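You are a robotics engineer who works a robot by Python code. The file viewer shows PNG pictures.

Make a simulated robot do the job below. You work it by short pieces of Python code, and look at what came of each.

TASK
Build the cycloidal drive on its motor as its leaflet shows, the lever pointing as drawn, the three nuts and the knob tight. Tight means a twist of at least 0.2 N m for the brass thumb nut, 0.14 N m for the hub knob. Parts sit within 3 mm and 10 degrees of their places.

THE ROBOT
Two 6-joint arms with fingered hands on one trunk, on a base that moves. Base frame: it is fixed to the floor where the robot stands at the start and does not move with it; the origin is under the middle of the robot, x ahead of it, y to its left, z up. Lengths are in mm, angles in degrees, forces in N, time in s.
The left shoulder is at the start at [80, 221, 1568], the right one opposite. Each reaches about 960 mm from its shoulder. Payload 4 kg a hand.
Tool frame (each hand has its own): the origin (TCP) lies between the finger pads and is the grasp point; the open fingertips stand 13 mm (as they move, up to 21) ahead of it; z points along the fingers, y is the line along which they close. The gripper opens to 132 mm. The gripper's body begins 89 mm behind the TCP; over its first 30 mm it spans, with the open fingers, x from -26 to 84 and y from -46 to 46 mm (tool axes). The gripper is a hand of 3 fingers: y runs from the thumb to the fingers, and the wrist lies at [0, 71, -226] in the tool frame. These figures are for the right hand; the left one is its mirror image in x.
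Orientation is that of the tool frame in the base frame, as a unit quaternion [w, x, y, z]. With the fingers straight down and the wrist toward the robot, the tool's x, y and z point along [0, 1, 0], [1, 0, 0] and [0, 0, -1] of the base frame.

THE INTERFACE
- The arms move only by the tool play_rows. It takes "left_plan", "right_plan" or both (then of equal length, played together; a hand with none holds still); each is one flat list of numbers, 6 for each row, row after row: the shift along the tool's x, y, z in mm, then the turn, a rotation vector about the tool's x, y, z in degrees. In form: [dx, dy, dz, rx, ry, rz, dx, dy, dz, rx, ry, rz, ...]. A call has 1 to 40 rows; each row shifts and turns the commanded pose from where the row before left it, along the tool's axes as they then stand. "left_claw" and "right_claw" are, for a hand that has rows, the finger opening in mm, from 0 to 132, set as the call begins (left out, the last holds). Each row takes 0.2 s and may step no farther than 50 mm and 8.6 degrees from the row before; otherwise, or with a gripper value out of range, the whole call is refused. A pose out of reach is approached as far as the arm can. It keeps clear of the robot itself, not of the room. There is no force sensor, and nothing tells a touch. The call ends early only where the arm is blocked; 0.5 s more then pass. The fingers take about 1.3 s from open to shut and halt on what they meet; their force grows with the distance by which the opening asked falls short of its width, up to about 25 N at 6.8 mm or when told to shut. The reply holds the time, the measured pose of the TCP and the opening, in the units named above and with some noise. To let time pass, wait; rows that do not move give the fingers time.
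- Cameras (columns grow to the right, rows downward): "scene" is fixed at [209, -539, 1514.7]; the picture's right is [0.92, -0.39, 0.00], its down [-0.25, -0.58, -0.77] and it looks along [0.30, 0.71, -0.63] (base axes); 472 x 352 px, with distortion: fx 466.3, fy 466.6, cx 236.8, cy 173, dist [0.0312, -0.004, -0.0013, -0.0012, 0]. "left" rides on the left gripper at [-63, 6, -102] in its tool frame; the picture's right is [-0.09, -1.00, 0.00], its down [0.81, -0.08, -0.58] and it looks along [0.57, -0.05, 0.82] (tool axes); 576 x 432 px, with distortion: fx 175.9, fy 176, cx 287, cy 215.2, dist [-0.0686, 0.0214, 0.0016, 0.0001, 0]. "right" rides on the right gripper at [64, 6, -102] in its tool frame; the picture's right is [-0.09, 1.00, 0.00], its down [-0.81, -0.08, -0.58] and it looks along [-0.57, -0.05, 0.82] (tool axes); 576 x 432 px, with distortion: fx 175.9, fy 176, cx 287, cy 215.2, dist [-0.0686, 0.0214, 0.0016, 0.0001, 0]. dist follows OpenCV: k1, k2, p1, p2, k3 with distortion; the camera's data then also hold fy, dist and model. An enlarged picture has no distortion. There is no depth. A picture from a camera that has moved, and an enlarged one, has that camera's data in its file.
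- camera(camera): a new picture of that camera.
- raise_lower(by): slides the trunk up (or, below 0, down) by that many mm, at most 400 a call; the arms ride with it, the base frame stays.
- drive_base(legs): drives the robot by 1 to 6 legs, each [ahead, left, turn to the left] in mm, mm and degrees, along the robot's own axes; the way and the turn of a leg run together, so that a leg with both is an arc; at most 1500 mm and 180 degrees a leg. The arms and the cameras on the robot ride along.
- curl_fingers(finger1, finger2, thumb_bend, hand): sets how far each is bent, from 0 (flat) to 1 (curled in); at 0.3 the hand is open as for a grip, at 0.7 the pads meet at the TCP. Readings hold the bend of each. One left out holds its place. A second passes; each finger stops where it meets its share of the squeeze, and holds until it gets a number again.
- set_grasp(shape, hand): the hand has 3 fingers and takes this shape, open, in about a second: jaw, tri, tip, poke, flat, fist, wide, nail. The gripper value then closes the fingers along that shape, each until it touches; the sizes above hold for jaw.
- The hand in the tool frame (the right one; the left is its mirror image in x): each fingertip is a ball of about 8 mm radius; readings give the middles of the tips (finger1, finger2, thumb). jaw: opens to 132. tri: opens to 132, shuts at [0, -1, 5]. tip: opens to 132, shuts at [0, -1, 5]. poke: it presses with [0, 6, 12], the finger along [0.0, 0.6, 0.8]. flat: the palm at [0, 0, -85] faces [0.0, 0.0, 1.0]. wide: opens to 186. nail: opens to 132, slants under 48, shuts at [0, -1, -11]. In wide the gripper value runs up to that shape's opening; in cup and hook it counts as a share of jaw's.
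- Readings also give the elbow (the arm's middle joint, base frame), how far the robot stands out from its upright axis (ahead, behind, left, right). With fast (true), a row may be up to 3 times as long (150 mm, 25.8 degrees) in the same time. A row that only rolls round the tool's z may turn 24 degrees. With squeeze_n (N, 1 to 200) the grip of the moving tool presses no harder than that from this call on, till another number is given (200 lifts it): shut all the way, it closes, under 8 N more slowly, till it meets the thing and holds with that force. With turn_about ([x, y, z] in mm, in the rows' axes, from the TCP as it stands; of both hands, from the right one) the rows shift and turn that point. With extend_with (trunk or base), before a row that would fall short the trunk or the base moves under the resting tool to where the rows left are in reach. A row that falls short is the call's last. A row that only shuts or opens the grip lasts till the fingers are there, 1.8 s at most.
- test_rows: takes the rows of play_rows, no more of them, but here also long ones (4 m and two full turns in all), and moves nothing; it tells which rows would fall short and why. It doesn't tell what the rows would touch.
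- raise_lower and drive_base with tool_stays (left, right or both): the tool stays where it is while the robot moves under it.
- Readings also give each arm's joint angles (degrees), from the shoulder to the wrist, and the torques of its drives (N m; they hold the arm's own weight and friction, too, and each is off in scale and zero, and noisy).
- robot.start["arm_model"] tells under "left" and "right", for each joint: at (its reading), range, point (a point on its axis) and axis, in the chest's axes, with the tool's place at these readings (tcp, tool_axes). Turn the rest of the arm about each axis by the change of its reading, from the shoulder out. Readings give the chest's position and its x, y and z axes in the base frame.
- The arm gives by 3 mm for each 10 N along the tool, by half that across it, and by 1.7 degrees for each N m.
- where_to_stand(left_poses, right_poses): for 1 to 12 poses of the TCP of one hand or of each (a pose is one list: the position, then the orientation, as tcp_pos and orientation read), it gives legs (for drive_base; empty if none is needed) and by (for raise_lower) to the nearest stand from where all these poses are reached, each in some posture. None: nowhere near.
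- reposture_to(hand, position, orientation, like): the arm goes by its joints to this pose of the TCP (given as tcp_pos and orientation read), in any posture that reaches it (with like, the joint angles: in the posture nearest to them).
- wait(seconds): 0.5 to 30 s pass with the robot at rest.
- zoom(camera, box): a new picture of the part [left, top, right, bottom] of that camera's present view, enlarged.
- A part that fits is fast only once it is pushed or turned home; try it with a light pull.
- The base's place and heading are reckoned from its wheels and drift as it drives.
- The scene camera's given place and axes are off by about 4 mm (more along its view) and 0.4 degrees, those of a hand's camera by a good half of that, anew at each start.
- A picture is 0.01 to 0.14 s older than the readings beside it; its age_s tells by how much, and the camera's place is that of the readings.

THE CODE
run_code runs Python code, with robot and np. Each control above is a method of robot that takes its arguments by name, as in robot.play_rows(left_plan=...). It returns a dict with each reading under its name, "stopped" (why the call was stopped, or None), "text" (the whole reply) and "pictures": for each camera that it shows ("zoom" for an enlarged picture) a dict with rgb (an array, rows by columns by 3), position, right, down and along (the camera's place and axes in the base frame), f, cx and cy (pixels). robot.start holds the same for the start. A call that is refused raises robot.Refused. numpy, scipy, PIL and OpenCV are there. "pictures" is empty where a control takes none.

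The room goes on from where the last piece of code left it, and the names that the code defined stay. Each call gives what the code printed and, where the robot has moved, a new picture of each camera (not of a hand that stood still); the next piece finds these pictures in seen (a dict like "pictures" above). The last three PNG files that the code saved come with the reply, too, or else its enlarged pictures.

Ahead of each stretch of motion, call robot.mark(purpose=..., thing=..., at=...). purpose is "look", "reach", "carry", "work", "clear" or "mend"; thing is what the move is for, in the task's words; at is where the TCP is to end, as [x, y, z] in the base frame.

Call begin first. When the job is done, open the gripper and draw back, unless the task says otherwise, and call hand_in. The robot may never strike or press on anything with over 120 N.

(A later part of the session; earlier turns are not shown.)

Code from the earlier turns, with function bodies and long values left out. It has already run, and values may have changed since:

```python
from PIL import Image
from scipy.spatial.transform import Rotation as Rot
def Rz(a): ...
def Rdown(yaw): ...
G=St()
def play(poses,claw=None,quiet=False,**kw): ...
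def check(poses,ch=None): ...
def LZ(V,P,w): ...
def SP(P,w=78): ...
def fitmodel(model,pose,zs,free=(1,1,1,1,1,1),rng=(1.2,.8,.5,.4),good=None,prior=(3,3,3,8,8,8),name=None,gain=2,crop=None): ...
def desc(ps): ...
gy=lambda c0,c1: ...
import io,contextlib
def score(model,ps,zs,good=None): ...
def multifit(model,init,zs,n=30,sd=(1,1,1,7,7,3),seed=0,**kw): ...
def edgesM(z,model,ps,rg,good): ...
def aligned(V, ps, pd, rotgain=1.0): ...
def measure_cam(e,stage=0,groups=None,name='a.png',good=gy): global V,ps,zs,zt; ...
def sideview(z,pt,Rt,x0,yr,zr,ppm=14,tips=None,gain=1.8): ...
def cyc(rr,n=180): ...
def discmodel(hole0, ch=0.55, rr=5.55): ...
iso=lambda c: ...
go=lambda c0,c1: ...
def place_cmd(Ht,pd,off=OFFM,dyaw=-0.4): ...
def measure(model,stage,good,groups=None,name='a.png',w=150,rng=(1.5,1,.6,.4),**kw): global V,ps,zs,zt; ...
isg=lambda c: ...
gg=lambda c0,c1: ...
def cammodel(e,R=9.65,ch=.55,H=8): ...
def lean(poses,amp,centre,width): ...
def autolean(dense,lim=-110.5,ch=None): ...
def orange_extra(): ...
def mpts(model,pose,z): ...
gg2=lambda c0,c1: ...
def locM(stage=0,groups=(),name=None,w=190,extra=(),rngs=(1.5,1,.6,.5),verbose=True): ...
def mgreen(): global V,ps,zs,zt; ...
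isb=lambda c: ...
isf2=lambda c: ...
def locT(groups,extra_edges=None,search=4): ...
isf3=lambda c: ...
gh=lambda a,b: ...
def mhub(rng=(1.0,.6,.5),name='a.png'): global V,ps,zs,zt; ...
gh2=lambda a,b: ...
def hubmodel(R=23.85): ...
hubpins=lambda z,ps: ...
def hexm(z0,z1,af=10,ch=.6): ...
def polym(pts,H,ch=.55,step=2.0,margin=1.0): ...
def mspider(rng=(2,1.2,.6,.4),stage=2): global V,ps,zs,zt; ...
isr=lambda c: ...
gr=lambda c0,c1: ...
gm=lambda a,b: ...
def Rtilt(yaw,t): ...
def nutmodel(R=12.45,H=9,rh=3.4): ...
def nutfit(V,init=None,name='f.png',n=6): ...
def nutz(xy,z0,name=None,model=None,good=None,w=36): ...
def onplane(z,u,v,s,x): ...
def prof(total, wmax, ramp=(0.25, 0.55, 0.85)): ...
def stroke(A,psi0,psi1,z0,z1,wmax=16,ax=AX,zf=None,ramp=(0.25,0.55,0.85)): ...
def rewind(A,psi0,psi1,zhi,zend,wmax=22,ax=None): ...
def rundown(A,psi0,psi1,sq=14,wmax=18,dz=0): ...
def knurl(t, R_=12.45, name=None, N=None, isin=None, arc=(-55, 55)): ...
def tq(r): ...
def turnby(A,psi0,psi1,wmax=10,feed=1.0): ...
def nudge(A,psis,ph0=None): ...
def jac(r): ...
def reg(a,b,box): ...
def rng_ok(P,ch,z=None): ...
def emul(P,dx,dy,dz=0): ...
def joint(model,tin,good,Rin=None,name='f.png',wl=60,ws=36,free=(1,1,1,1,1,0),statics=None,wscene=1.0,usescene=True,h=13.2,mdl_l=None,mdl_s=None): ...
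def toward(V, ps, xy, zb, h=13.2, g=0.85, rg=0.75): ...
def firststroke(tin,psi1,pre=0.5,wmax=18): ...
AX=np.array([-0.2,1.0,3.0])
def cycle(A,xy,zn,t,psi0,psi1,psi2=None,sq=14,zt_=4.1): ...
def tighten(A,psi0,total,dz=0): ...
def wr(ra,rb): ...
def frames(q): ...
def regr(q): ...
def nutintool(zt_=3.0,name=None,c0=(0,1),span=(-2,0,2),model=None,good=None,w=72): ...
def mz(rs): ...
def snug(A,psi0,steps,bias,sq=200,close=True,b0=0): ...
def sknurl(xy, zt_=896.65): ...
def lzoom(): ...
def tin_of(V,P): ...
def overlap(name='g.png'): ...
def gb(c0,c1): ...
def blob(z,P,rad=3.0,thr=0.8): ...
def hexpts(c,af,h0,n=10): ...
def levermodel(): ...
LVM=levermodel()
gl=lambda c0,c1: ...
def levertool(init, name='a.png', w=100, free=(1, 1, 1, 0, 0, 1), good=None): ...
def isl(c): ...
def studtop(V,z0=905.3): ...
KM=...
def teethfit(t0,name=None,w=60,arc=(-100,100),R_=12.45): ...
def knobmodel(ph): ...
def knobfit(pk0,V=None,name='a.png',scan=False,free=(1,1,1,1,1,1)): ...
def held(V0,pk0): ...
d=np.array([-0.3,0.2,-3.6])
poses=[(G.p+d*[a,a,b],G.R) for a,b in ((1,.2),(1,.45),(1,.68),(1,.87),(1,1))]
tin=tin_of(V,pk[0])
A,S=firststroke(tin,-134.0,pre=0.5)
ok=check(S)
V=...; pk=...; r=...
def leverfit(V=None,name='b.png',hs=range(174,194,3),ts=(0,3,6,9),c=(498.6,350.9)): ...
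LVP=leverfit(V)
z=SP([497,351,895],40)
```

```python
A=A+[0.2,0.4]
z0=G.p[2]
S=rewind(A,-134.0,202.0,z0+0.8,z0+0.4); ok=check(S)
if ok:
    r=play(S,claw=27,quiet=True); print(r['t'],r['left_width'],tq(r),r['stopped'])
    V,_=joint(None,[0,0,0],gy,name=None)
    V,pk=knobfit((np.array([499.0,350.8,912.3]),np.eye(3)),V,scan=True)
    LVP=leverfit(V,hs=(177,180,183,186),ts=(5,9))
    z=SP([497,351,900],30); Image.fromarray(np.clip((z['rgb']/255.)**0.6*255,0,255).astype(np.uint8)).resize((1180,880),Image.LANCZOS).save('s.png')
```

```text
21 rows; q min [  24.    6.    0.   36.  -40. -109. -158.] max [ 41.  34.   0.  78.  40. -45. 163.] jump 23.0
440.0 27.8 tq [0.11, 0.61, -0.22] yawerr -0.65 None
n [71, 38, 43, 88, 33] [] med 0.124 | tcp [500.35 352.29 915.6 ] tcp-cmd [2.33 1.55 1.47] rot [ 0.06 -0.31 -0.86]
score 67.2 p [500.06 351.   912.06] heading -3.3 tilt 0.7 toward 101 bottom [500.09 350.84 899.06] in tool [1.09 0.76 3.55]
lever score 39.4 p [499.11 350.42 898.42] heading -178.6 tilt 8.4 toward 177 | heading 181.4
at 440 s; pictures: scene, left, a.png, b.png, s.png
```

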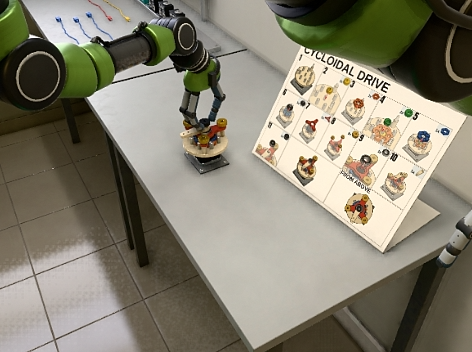

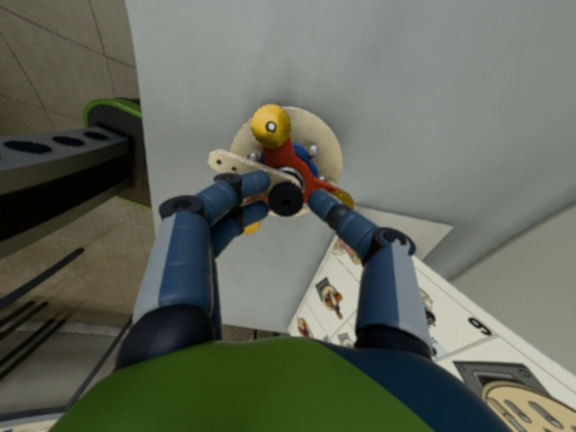

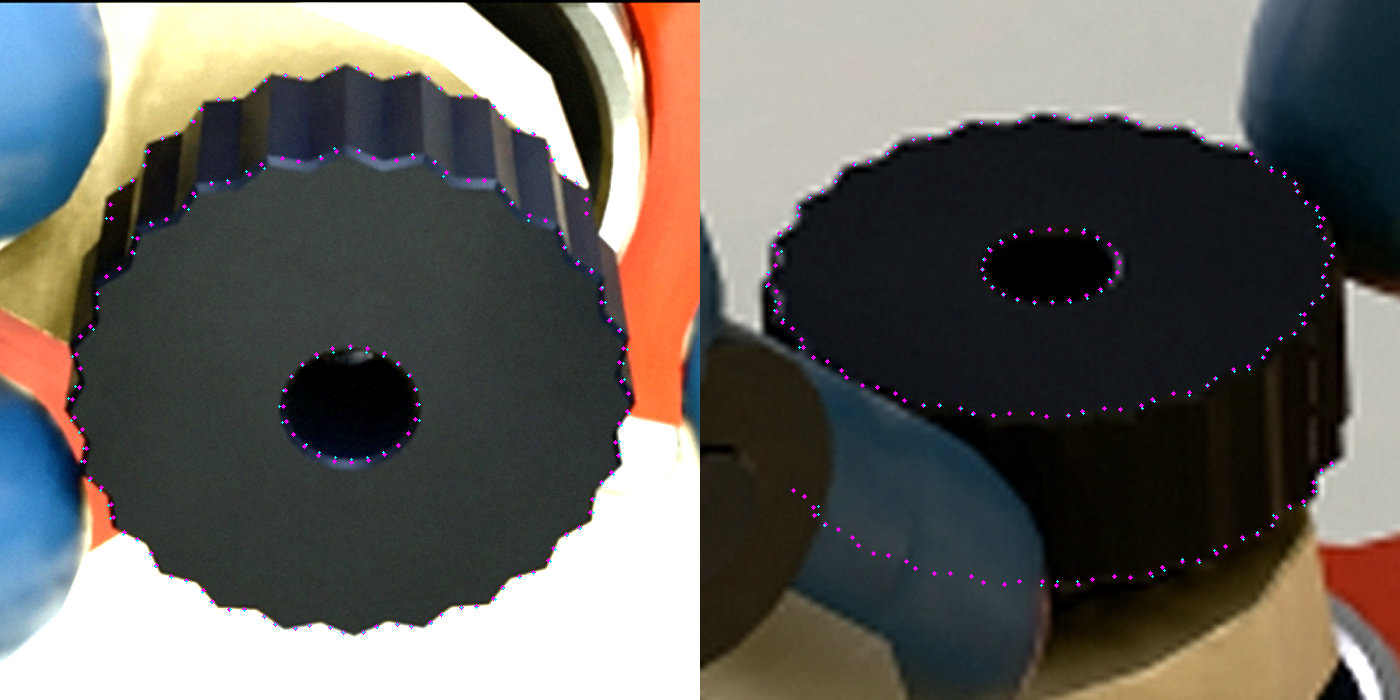

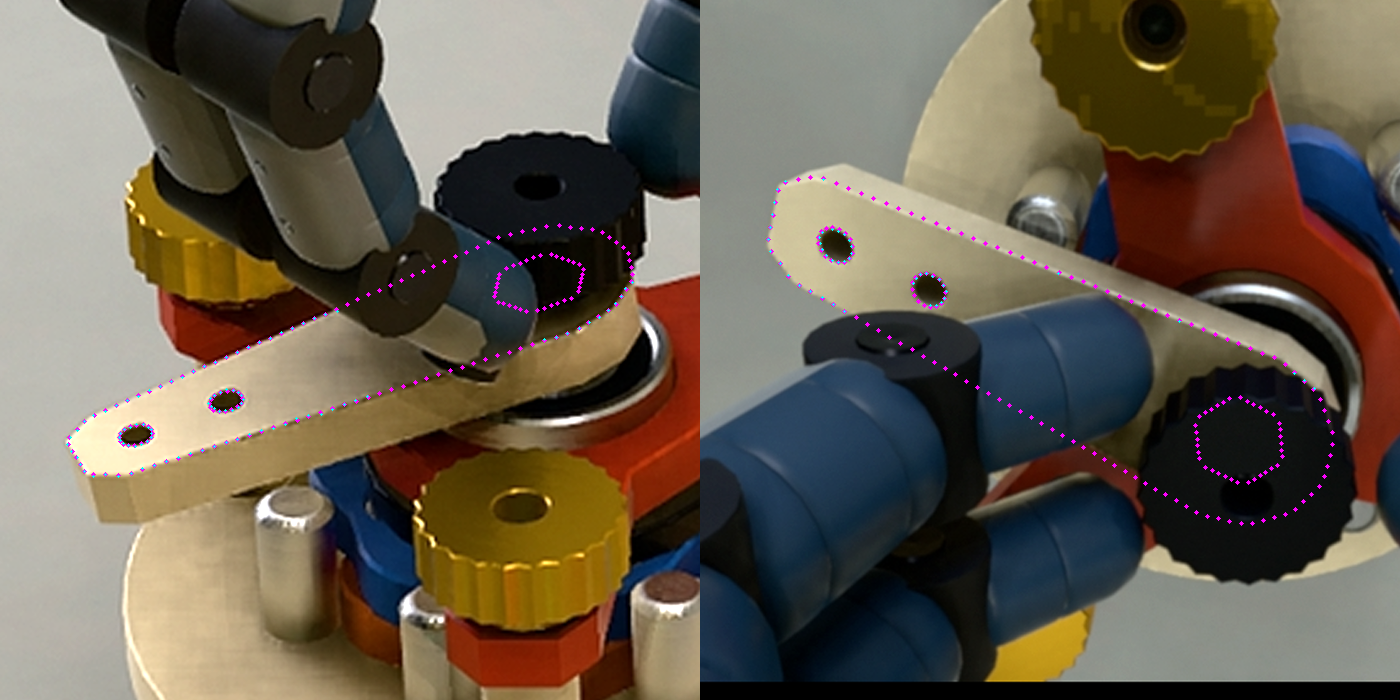

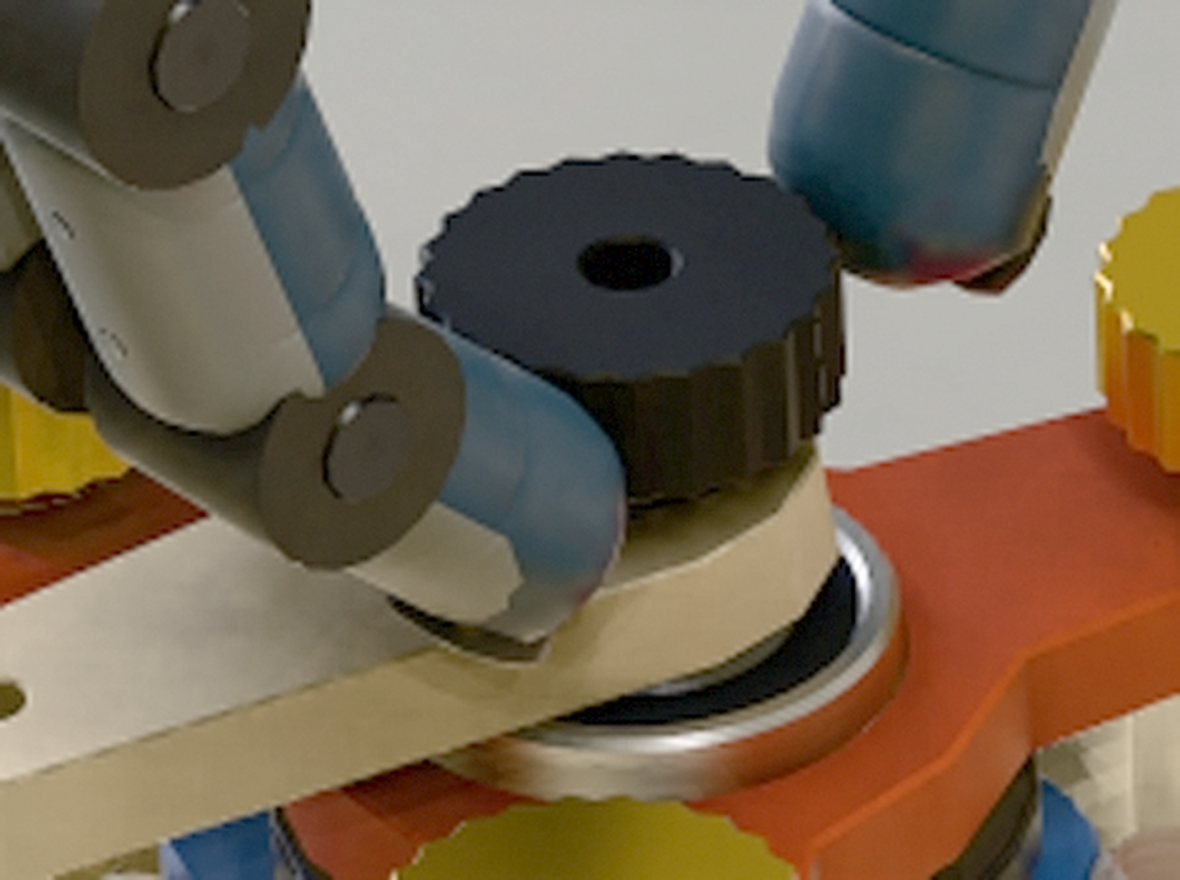

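```python
def krun(A,psi0,psi1,sq=14,dz=0,wmax=18):
    p=G.p+[0,0,dz]
    S=[(p,G.R.copy())]*2+stroke(A,psi0,psi1,p[2],p[2]+0.8*(psi1-psi0)/360,wmax=wmax,ax=AX)
    assert check(S)
    r=play(S,claw=0,squeeze_n=sq,quiet=True); print(r['t'],r['left_width'],r['left_fingertips'],tq(r),r['stopped']); return r
r=krun(A,202.0,-134.0,dz=0.4); mz([r])
V,_=joint(None,[0,0,0],gy,name=None)
V,pk=knobfit((np.array([499.1,350.8,911.3]),np.eye(3)),V,scan=True)
LVP=leverfit(V,hs=(168,172,176,180,184),ts=(3,6,9))
```

```text
24 rows; q min [  24.    6.    0.   35.  -41. -109. -158.] max [ 41.  34.   0.  78.  40. -45. 163.] jump 19.0
445.9 18.6 [[-12.1, 15.0, 5.7], [12.3, 16.9, 5.0], [0.4, -16.0, 3.1]] tq [0.0, 0.33, -0.13] yawerr -0.82 None
F(tool) [-0.   1.6 -1.3] Mz 0.22 +-0.11 res [-0.04 -0.37  0.02  0.06 -0.3   0.16]
n [62, 19, 32, 76, 0] [] med 0.096 | tcp [499.88 351.74 914.9 ] tcp-cmd [2.02 0.6  1.11] rot [-0.28 -0.3  -0.7 ]
score 31.2 p [499.64 350.1  911.48] heading 7.5 tilt 2.0 toward -154 bottom [500.04 350.3  898.49] in tool [0.96 1.33 3.43]
lever score 44.3 p [498.89 350.03 897.9 ] heading 178.8 tilt 7.7 toward -177 | heading 178.8
at 446 s; pictures: scene, left, a.png, b.png
```

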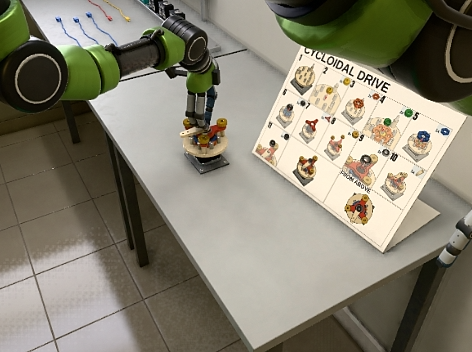

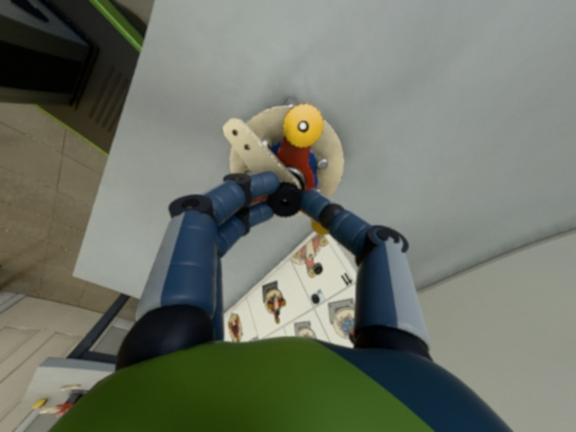

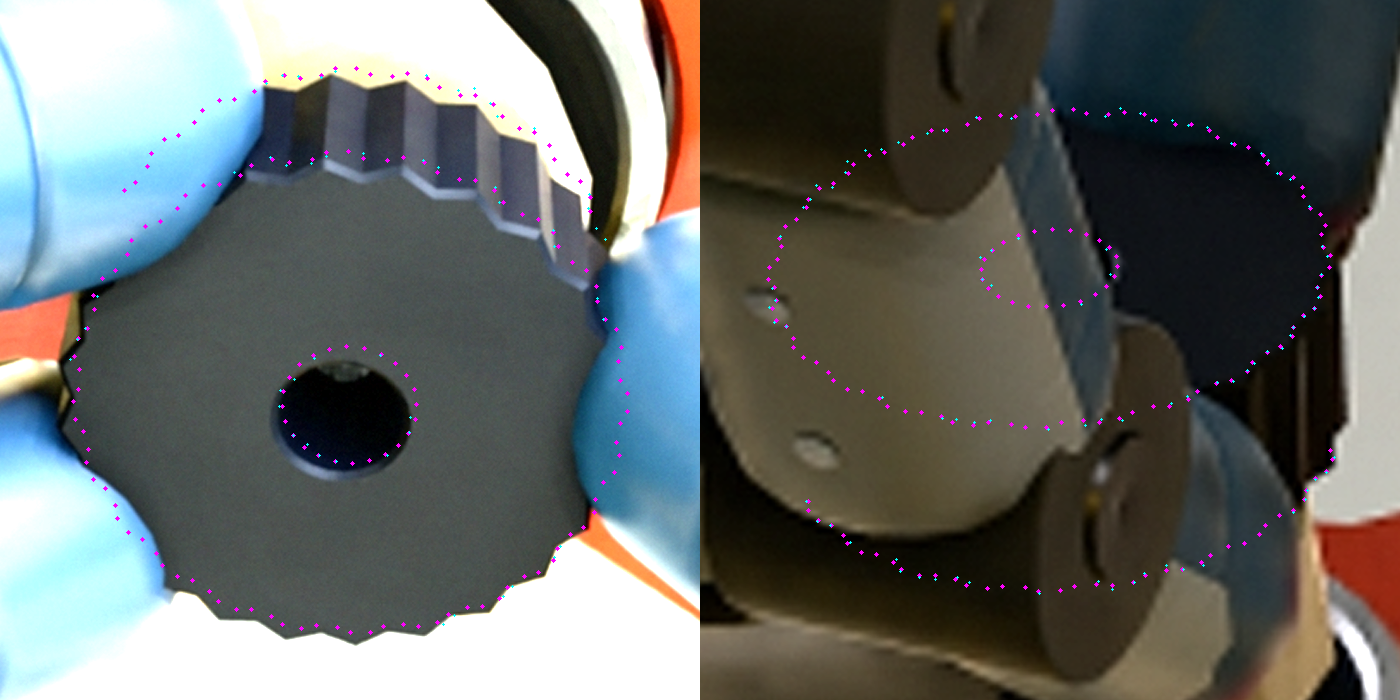

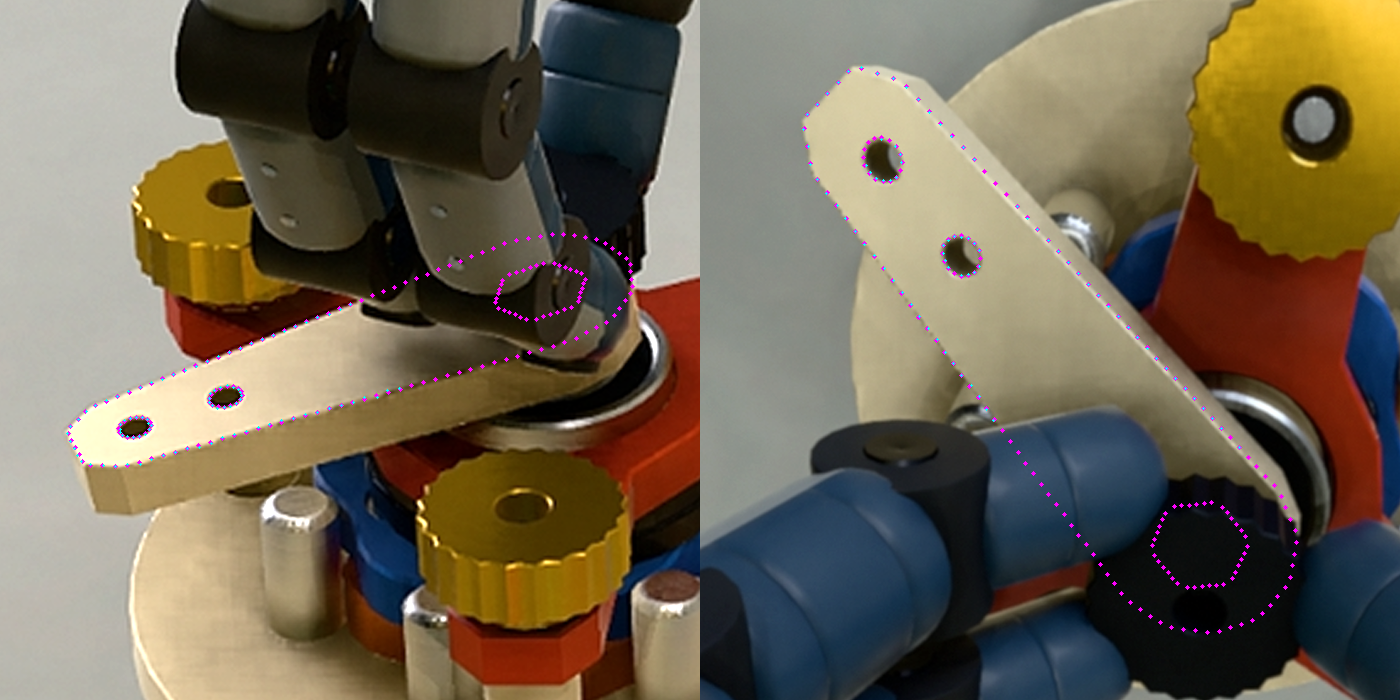

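```python
z0=G.p[2]
S=rewind(A,-134.0,202.0,z0+0.9,z0+0.5)
r=play(S,claw=27,quiet=True); print(r['t'],r['left_width'],tq(r),r['stopped'])
V,_=joint(None,[0,0,0],gy,name=None)
V,pk=knobfit((np.array([499.6,350.8,911.3]),np.eye(3)),V,scan=True)
LVP=leverfit(V,hs=(174,177,180,183),ts=(4,8))
z=SP([497,351,900],30); Image.fromarray(np.clip((z['rgb']/255.)**0.6*255,0,255).astype(np.uint8)).resize((1180,880),Image.LANCZOS).save('s.png')
```

```text
451.5 27.9 tq [0.16, 0.49, -0.32] yawerr -0.56 None
n [77, 42, 47, 77, 31] [] med 0.108 | tcp [500.   350.84 916.27] tcp-cmd [1.98 0.1  1.99] rot [ 0.19 -0.32 -0.84]
score 66.7 p [499.31 350.52 911.32] heading 10.7 tilt 0.5 toward 63 bottom [499.26 350.42 898.32] in tool [0.06 0.79 4.95]
lever score 40.7 p [498.54 350.08 897.94] heading -178.0 tilt 6.6 toward 169 | heading 182.0
at 452 s; pictures: scene, left, a.png, b.png, s.png
```

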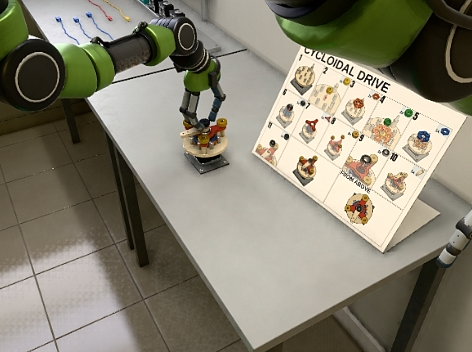

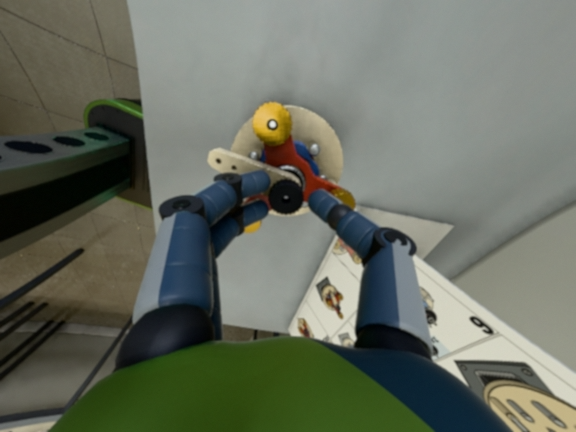

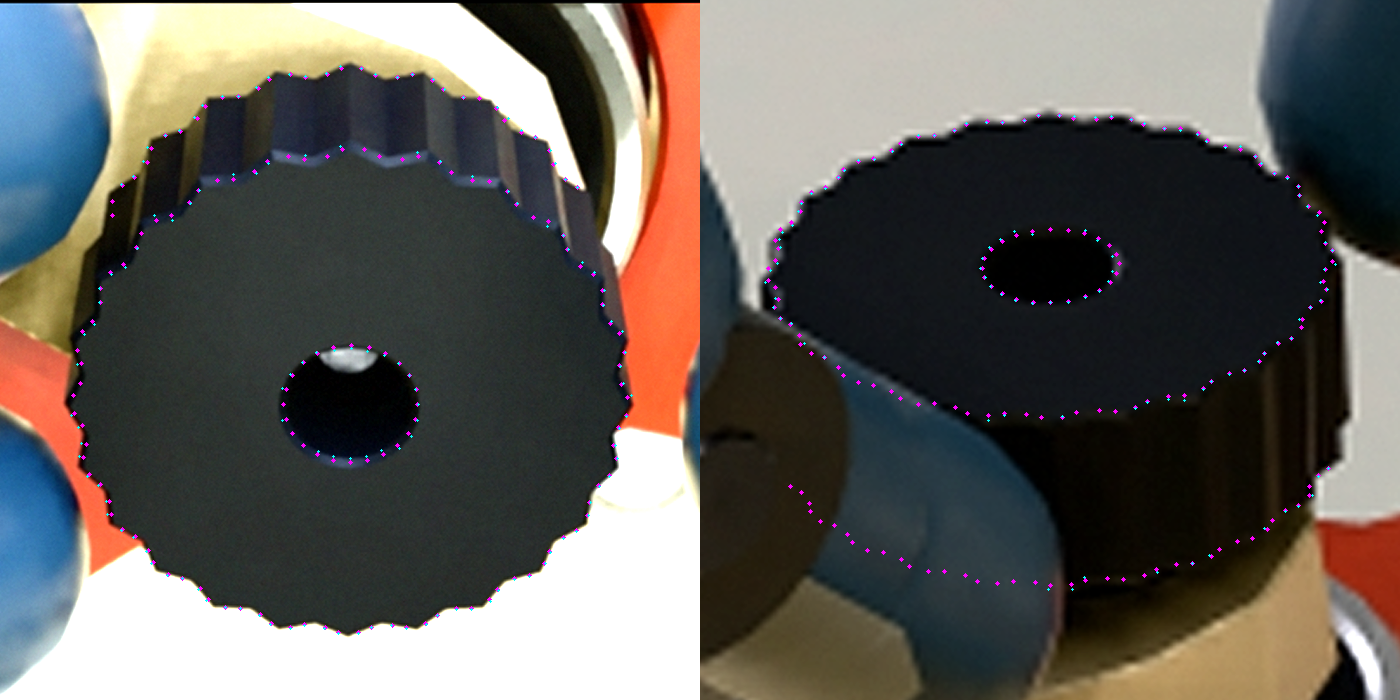

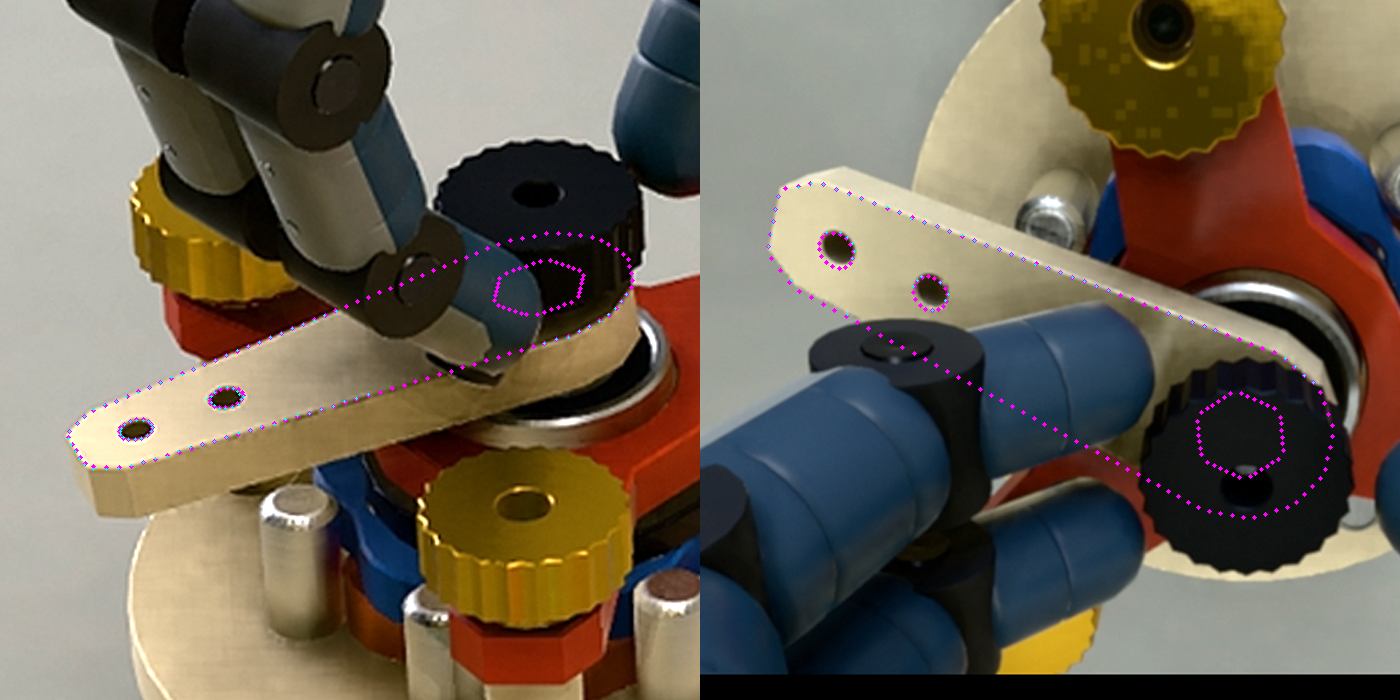

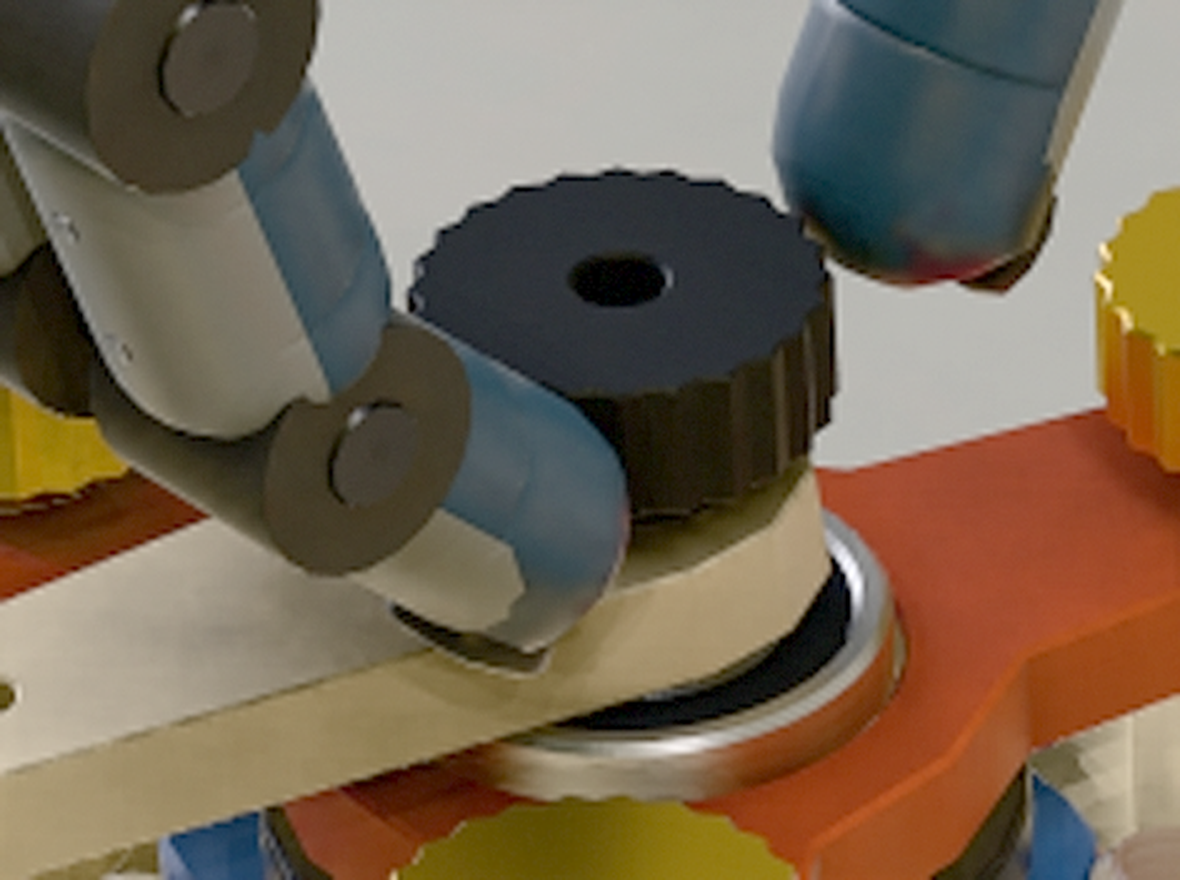

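```python
r=krun(A,202.0,-134.0,dz=-0.5); mz([r])
V,_=joint(None,[0,0,0],gy,name=None)
LVP=leverfit(V,hs=(168,172,176,180,184),ts=(2,5),name=None)
hd=np.degrees(np.arctan2(LVP[1][1,0],LVP[1][0,0]))%360
if hd>175:
    z0=G.p[2]
    S=rewind(A,-134.0,202.0,z0+0.9,z0+0.3)
    r=play(S,claw=27,quiet=True); print(r['t'],r['left_width'],tq(r),r['stopped'])
    V,_=joint(None,[0,0,0],gy,name=None)
    V,pk=knobfit((np.array([499.4,350.7,910.6]),np.eye(3)),V,scan=True)
    LVP=leverfit(V,hs=(174,177,180,183),ts=(2,5))
z=SP([497,351,900],30); Image.fromarray(np.clip((z['rgb']/255.)**0.6*255,0,255).astype(np.uint8)).resize((1180,880),Image.LANCZOS).save('s.png')
```

```text
24 rows; q min [  24.    6.    0.   34.  -41. -109. -158.] max [ 41.  35.   0.  78.  41. -45. 163.] jump 19.0
457.4 18.8 [[-11.7, 16.1, 5.1], [11.8, 15.1, 5.3], [0.2, -16.7, 4.1]] tq [0.03, 0.82, -0.27] yawerr -0.77 None
F(tool) [ 0.7 -0.4  0.5] Mz -0.07 +-0.11 res [-0.38 -0.47  0.6   0.1   0.2   0.02]
n [67, 25, 39, 69, 0] [] med 0.102 | tcp [501.02 351.57 915.65] tcp-cmd [3.16 0.43 2.61] rot [ 0.2  -0.15 -0.76]
lever score 38.5 p [499.82 350.63 897.49] heading 177.5 tilt 4.3 toward 179 | heading 177.5
462.6 27.4 tq [0.06, 0.79, -0.32] yawerr -0.56 None
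n [81, 37, 42, 79, 33] [] med 0.119 | tcp [500.12 351.84 915.59] tcp-cmd [2.1  1.1  2.25] rot [ 0.07 -0.35 -0.9 ]
score 66.5 p [499.95 351.48 910.6 ] heading -5.0 tilt 0.6 toward 113 bottom [500.01 351.36 897.6 ] in tool [0.26 0.32 4.99]
lever score 41.5 p [499.4  351.11 897.51] heading 178.8 tilt 4.9 toward 167 | heading 178.8
at 463 s; pictures: scene, a.png, b.png, s.png
```

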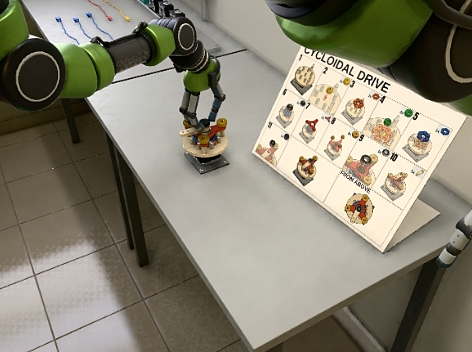

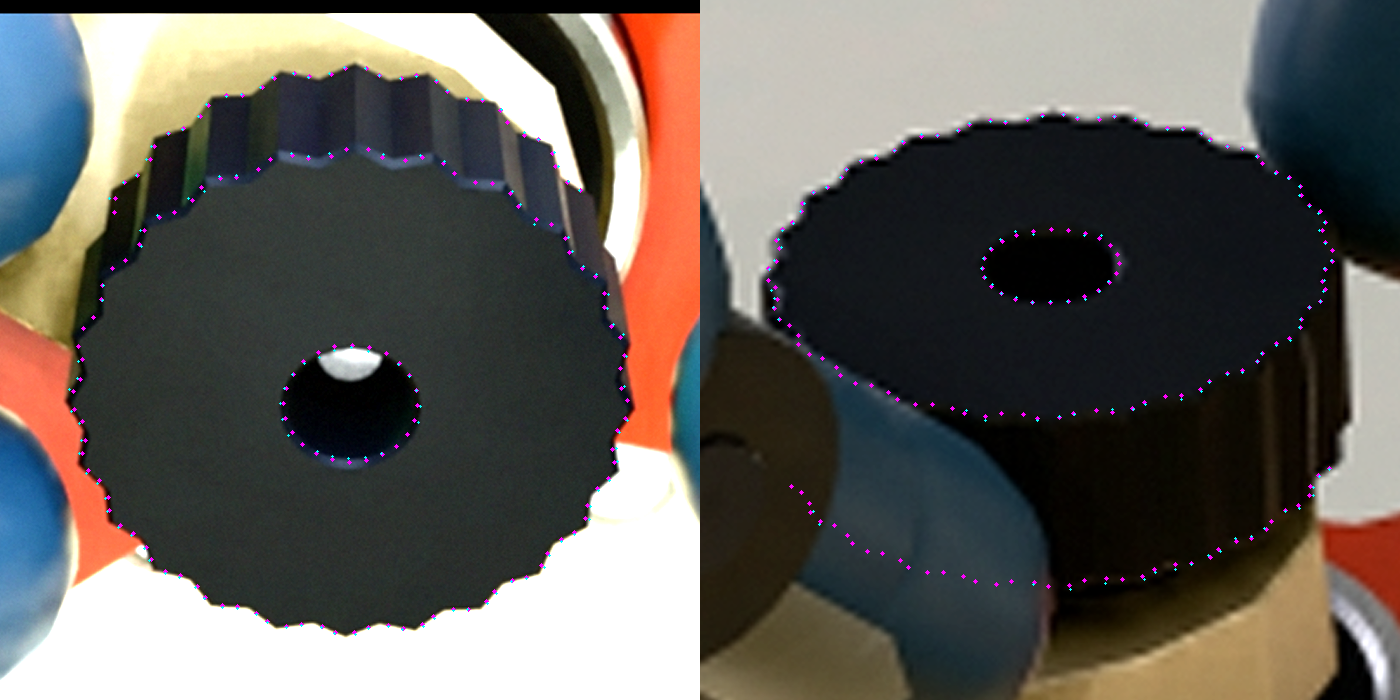

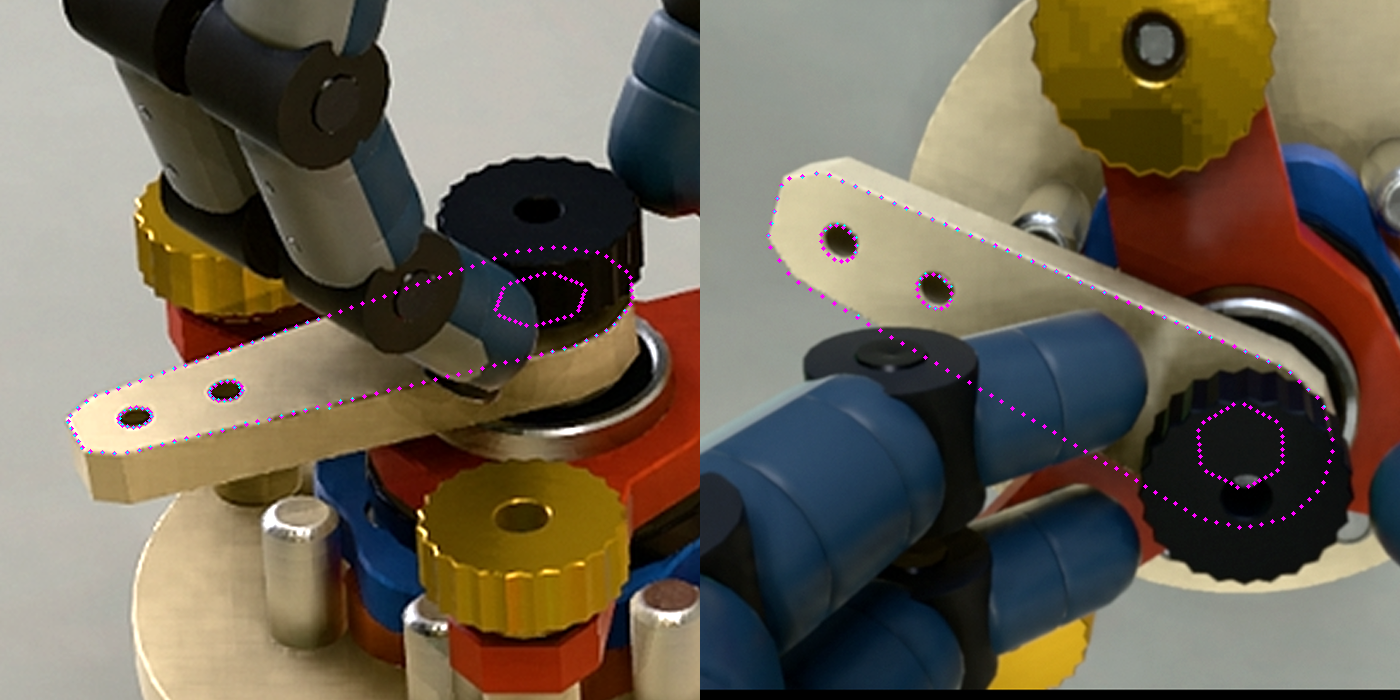

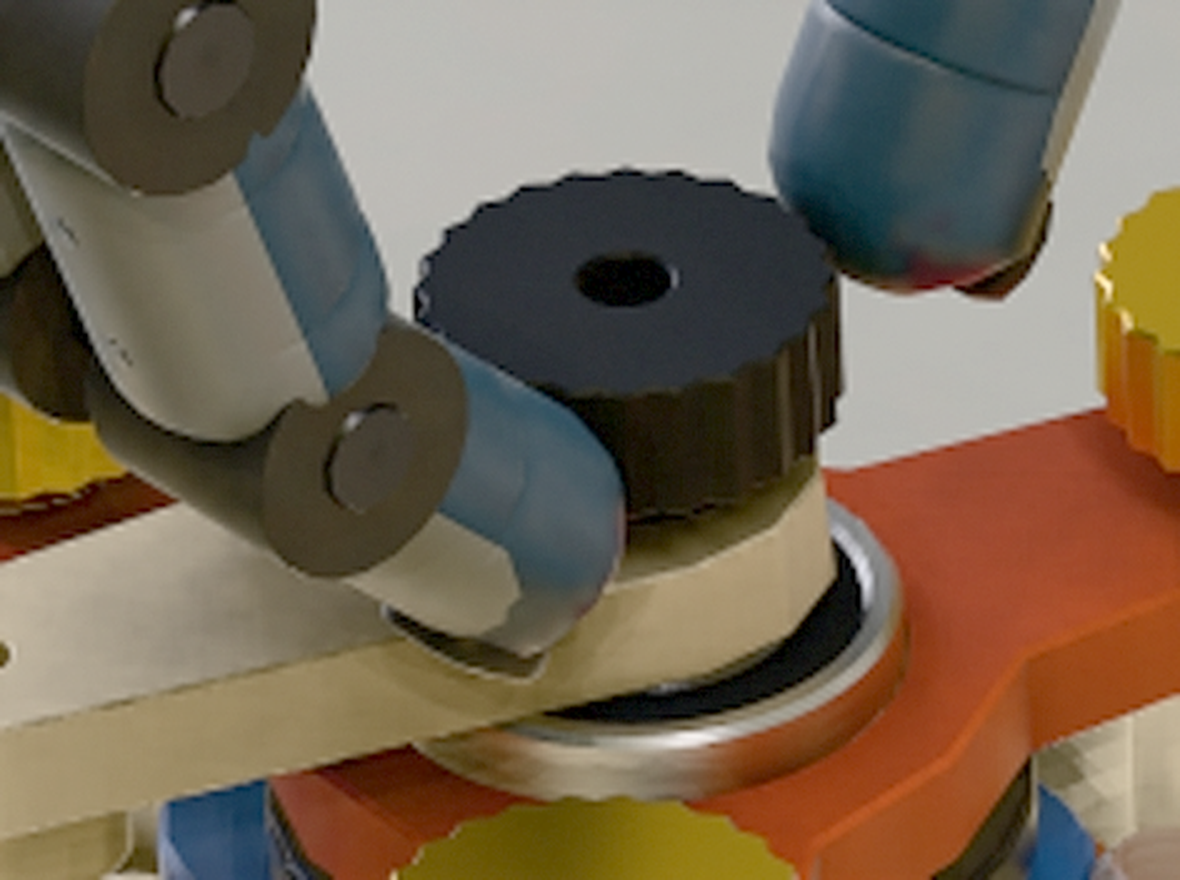

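```python
r=krun(A,202.0,-134.0,dz=-0.5); mz([r])
V,_=joint(None,[0,0,0],gy,name=None)
LVP=leverfit(V,hs=(164,168,172,176,180),ts=(1,4),name=None)
hd=np.degrees(np.arctan2(LVP[1][1,0],LVP[1][0,0]))%360
t=nutintool(4.3,c0=(0.3,1),span=(-1,0,1),model=KM,good=gh2,w=72)
if hd>174:
    z0=G.p[2]
    S=rewind(A,-134.0,202.0,z0+1.0,z0+0.3)
    r=play(S,claw=27,quiet=True); print(r['t'],r['left_width'],tq(r),r['stopped'])
    V,_=joint(None,[0,0,0],gy,name=None)
    V,pk=knobfit((np.array([499.6,351.0,909.9]),np.eye(3)),V,scan=True)
    LVP=leverfit(V,hs=(174,177,180,183),ts=(1,4))
z=SP([497,351,900],30); Image.fromarray(np.clip((z['rgb']/255.)**0.6*255,0,255).astype(np.uint8)).resize((1180,880),Image.LANCZOS).save('s.png')
```

```text
24 rows; q min [  24.    6.    0.   34.  -41. -109. -158.] max [ 41.  35.   0.  78.  41. -45. 163.] jump 19.0
468.2 17.2 [[-11.7, 15.7, 4.5], [11.6, 15.9, 5.3], [0.5, -17.1, 4.2]] tq [0.02, 0.56, -0.19] yawerr -0.56 None
F(tool) [ 0.1  0.7 -1. ] Mz 0.11 +-0.11 res [ 0.13 -0.17  0.5   0.09 -0.06  0.1 ]
n [65, 27, 31, 71, 0] [] med 0.108 | tcp [500.67 351.11 915.57] tcp-cmd [ 2.81 -0.02  3.48] rot [-0.22 -0.19 -0.58]
lever score 42.9 p [499.51 350.13 897.28] heading 175.3 tilt 2.2 toward -173 | heading 175.3
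part in tool [0.54 1.29 5.27] score 21.3
473.4 25.5 tq [0.2, 0.59, -0.34] yawerr -0.56 None
n [83, 40, 46, 75, 30] [] med 0.119 | tcp [500.06 350.58 915.86] tcp-cmd [ 2.04 -0.16  3.46] rot [-0.26 -0.46 -0.83]
score 65.9 p [499.87 351.05 909.8 ] heading 9.5 tilt 0.6 toward 94 bottom [499.88 350.92 896.8 ] in tool [-0.55  0.05  6.05]
lever score 41.6 p [499.41 350.52 896.98] heading 177.4 tilt 3.1 toward 160 | heading 177.4
at 473 s; pictures: scene, a.png, b.png, s.png
```

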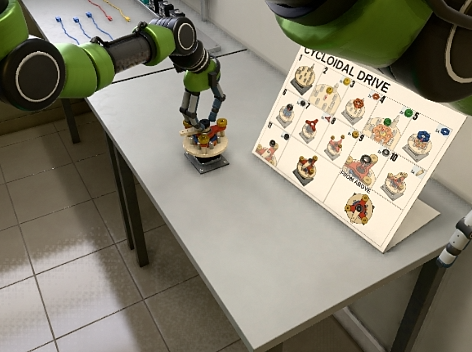

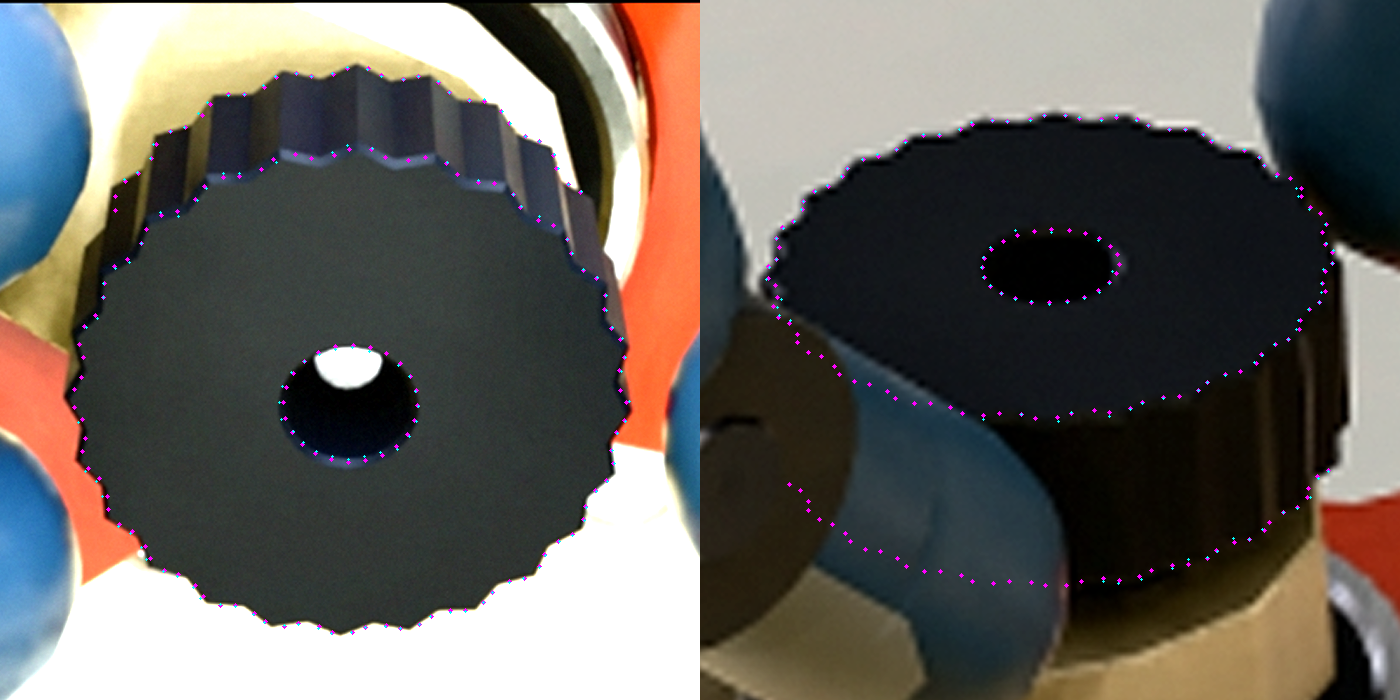

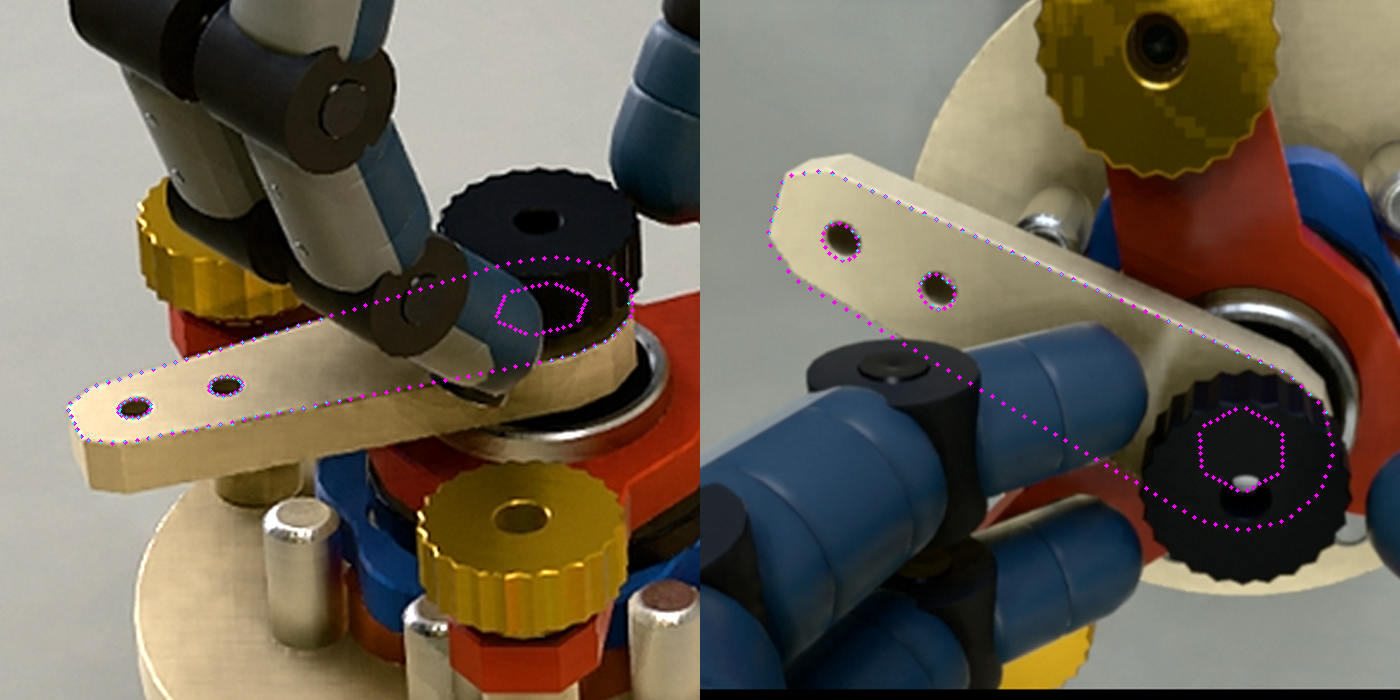

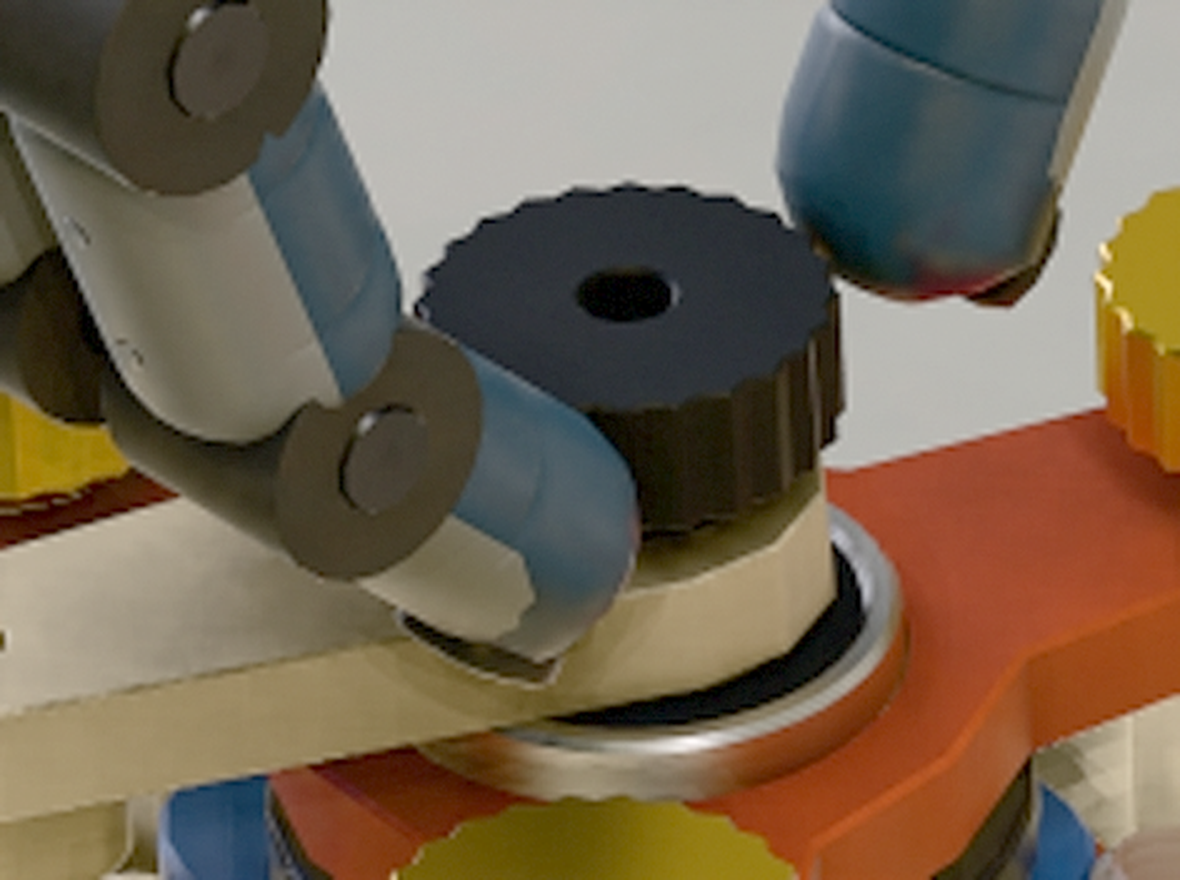

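```python
A=A+[0.2,0.4]
p=np.r_[A-(Rdown(202.0)@AX)[:2],G.p[2]-1.7]
S=[(p,G.R.copy())]*2+stroke(A,202.0,80.0,p[2],p[2]-0.27,wmax=14,ax=AX)
assert check(S)
r=play(S,claw=0,squeeze_n=14,quiet=True); print(r['t'],r['left_width'],r['left_fingertips'],tq(r),r['stopped']); mz([r])
V,_=joint(None,[0,0,0],gy,name='f.png')
V,pk=knobfit((np.array([499.6,351.0,909.6]),np.eye(3)),V,scan=True)
LVP=leverfit(V,hs=(164,168,172,176,180),ts=(0,3))
```

```text
14 rows; q min [  34.    6.    0.   44.   11. -103.   41.] max [ 41.  29.   0.  77.  41. -44. 162.] jump 15.0
476.6 18.8 [[-12.1, 15.8, 3.5], [12.0, 16.0, 5.0], [0.0, -17.4, 2.9]] tq [0.0, -0.08, -0.47] yawerr -0.21 None
F(tool) [-0.5  1.7  1.2] Mz -0.22 +-0.09 res [ 0.04  0.74 -0.23 -0.31  0.32 -0.18]
n [73, 24, 71, 28, 63] [] med 0.111 | tcp [499.61 351.92 913.8 ] tcp-cmd [2.76 1.92 3.37] rot [-0.45 -0.07 -0.48]
score 38.4 p [499.65 351.74 910.16] heading 9.4 tilt 1.0 toward 176 bottom [499.88 351.73 897.16] in tool [-0.07 -0.14  3.64]
lever score 49.9 p [499.16 352.42 896.47] heading 172.5 tilt 2.4 toward 134 | heading 172.5
at 477 s; pictures: scene, left, f.png, a.png, b.png
```

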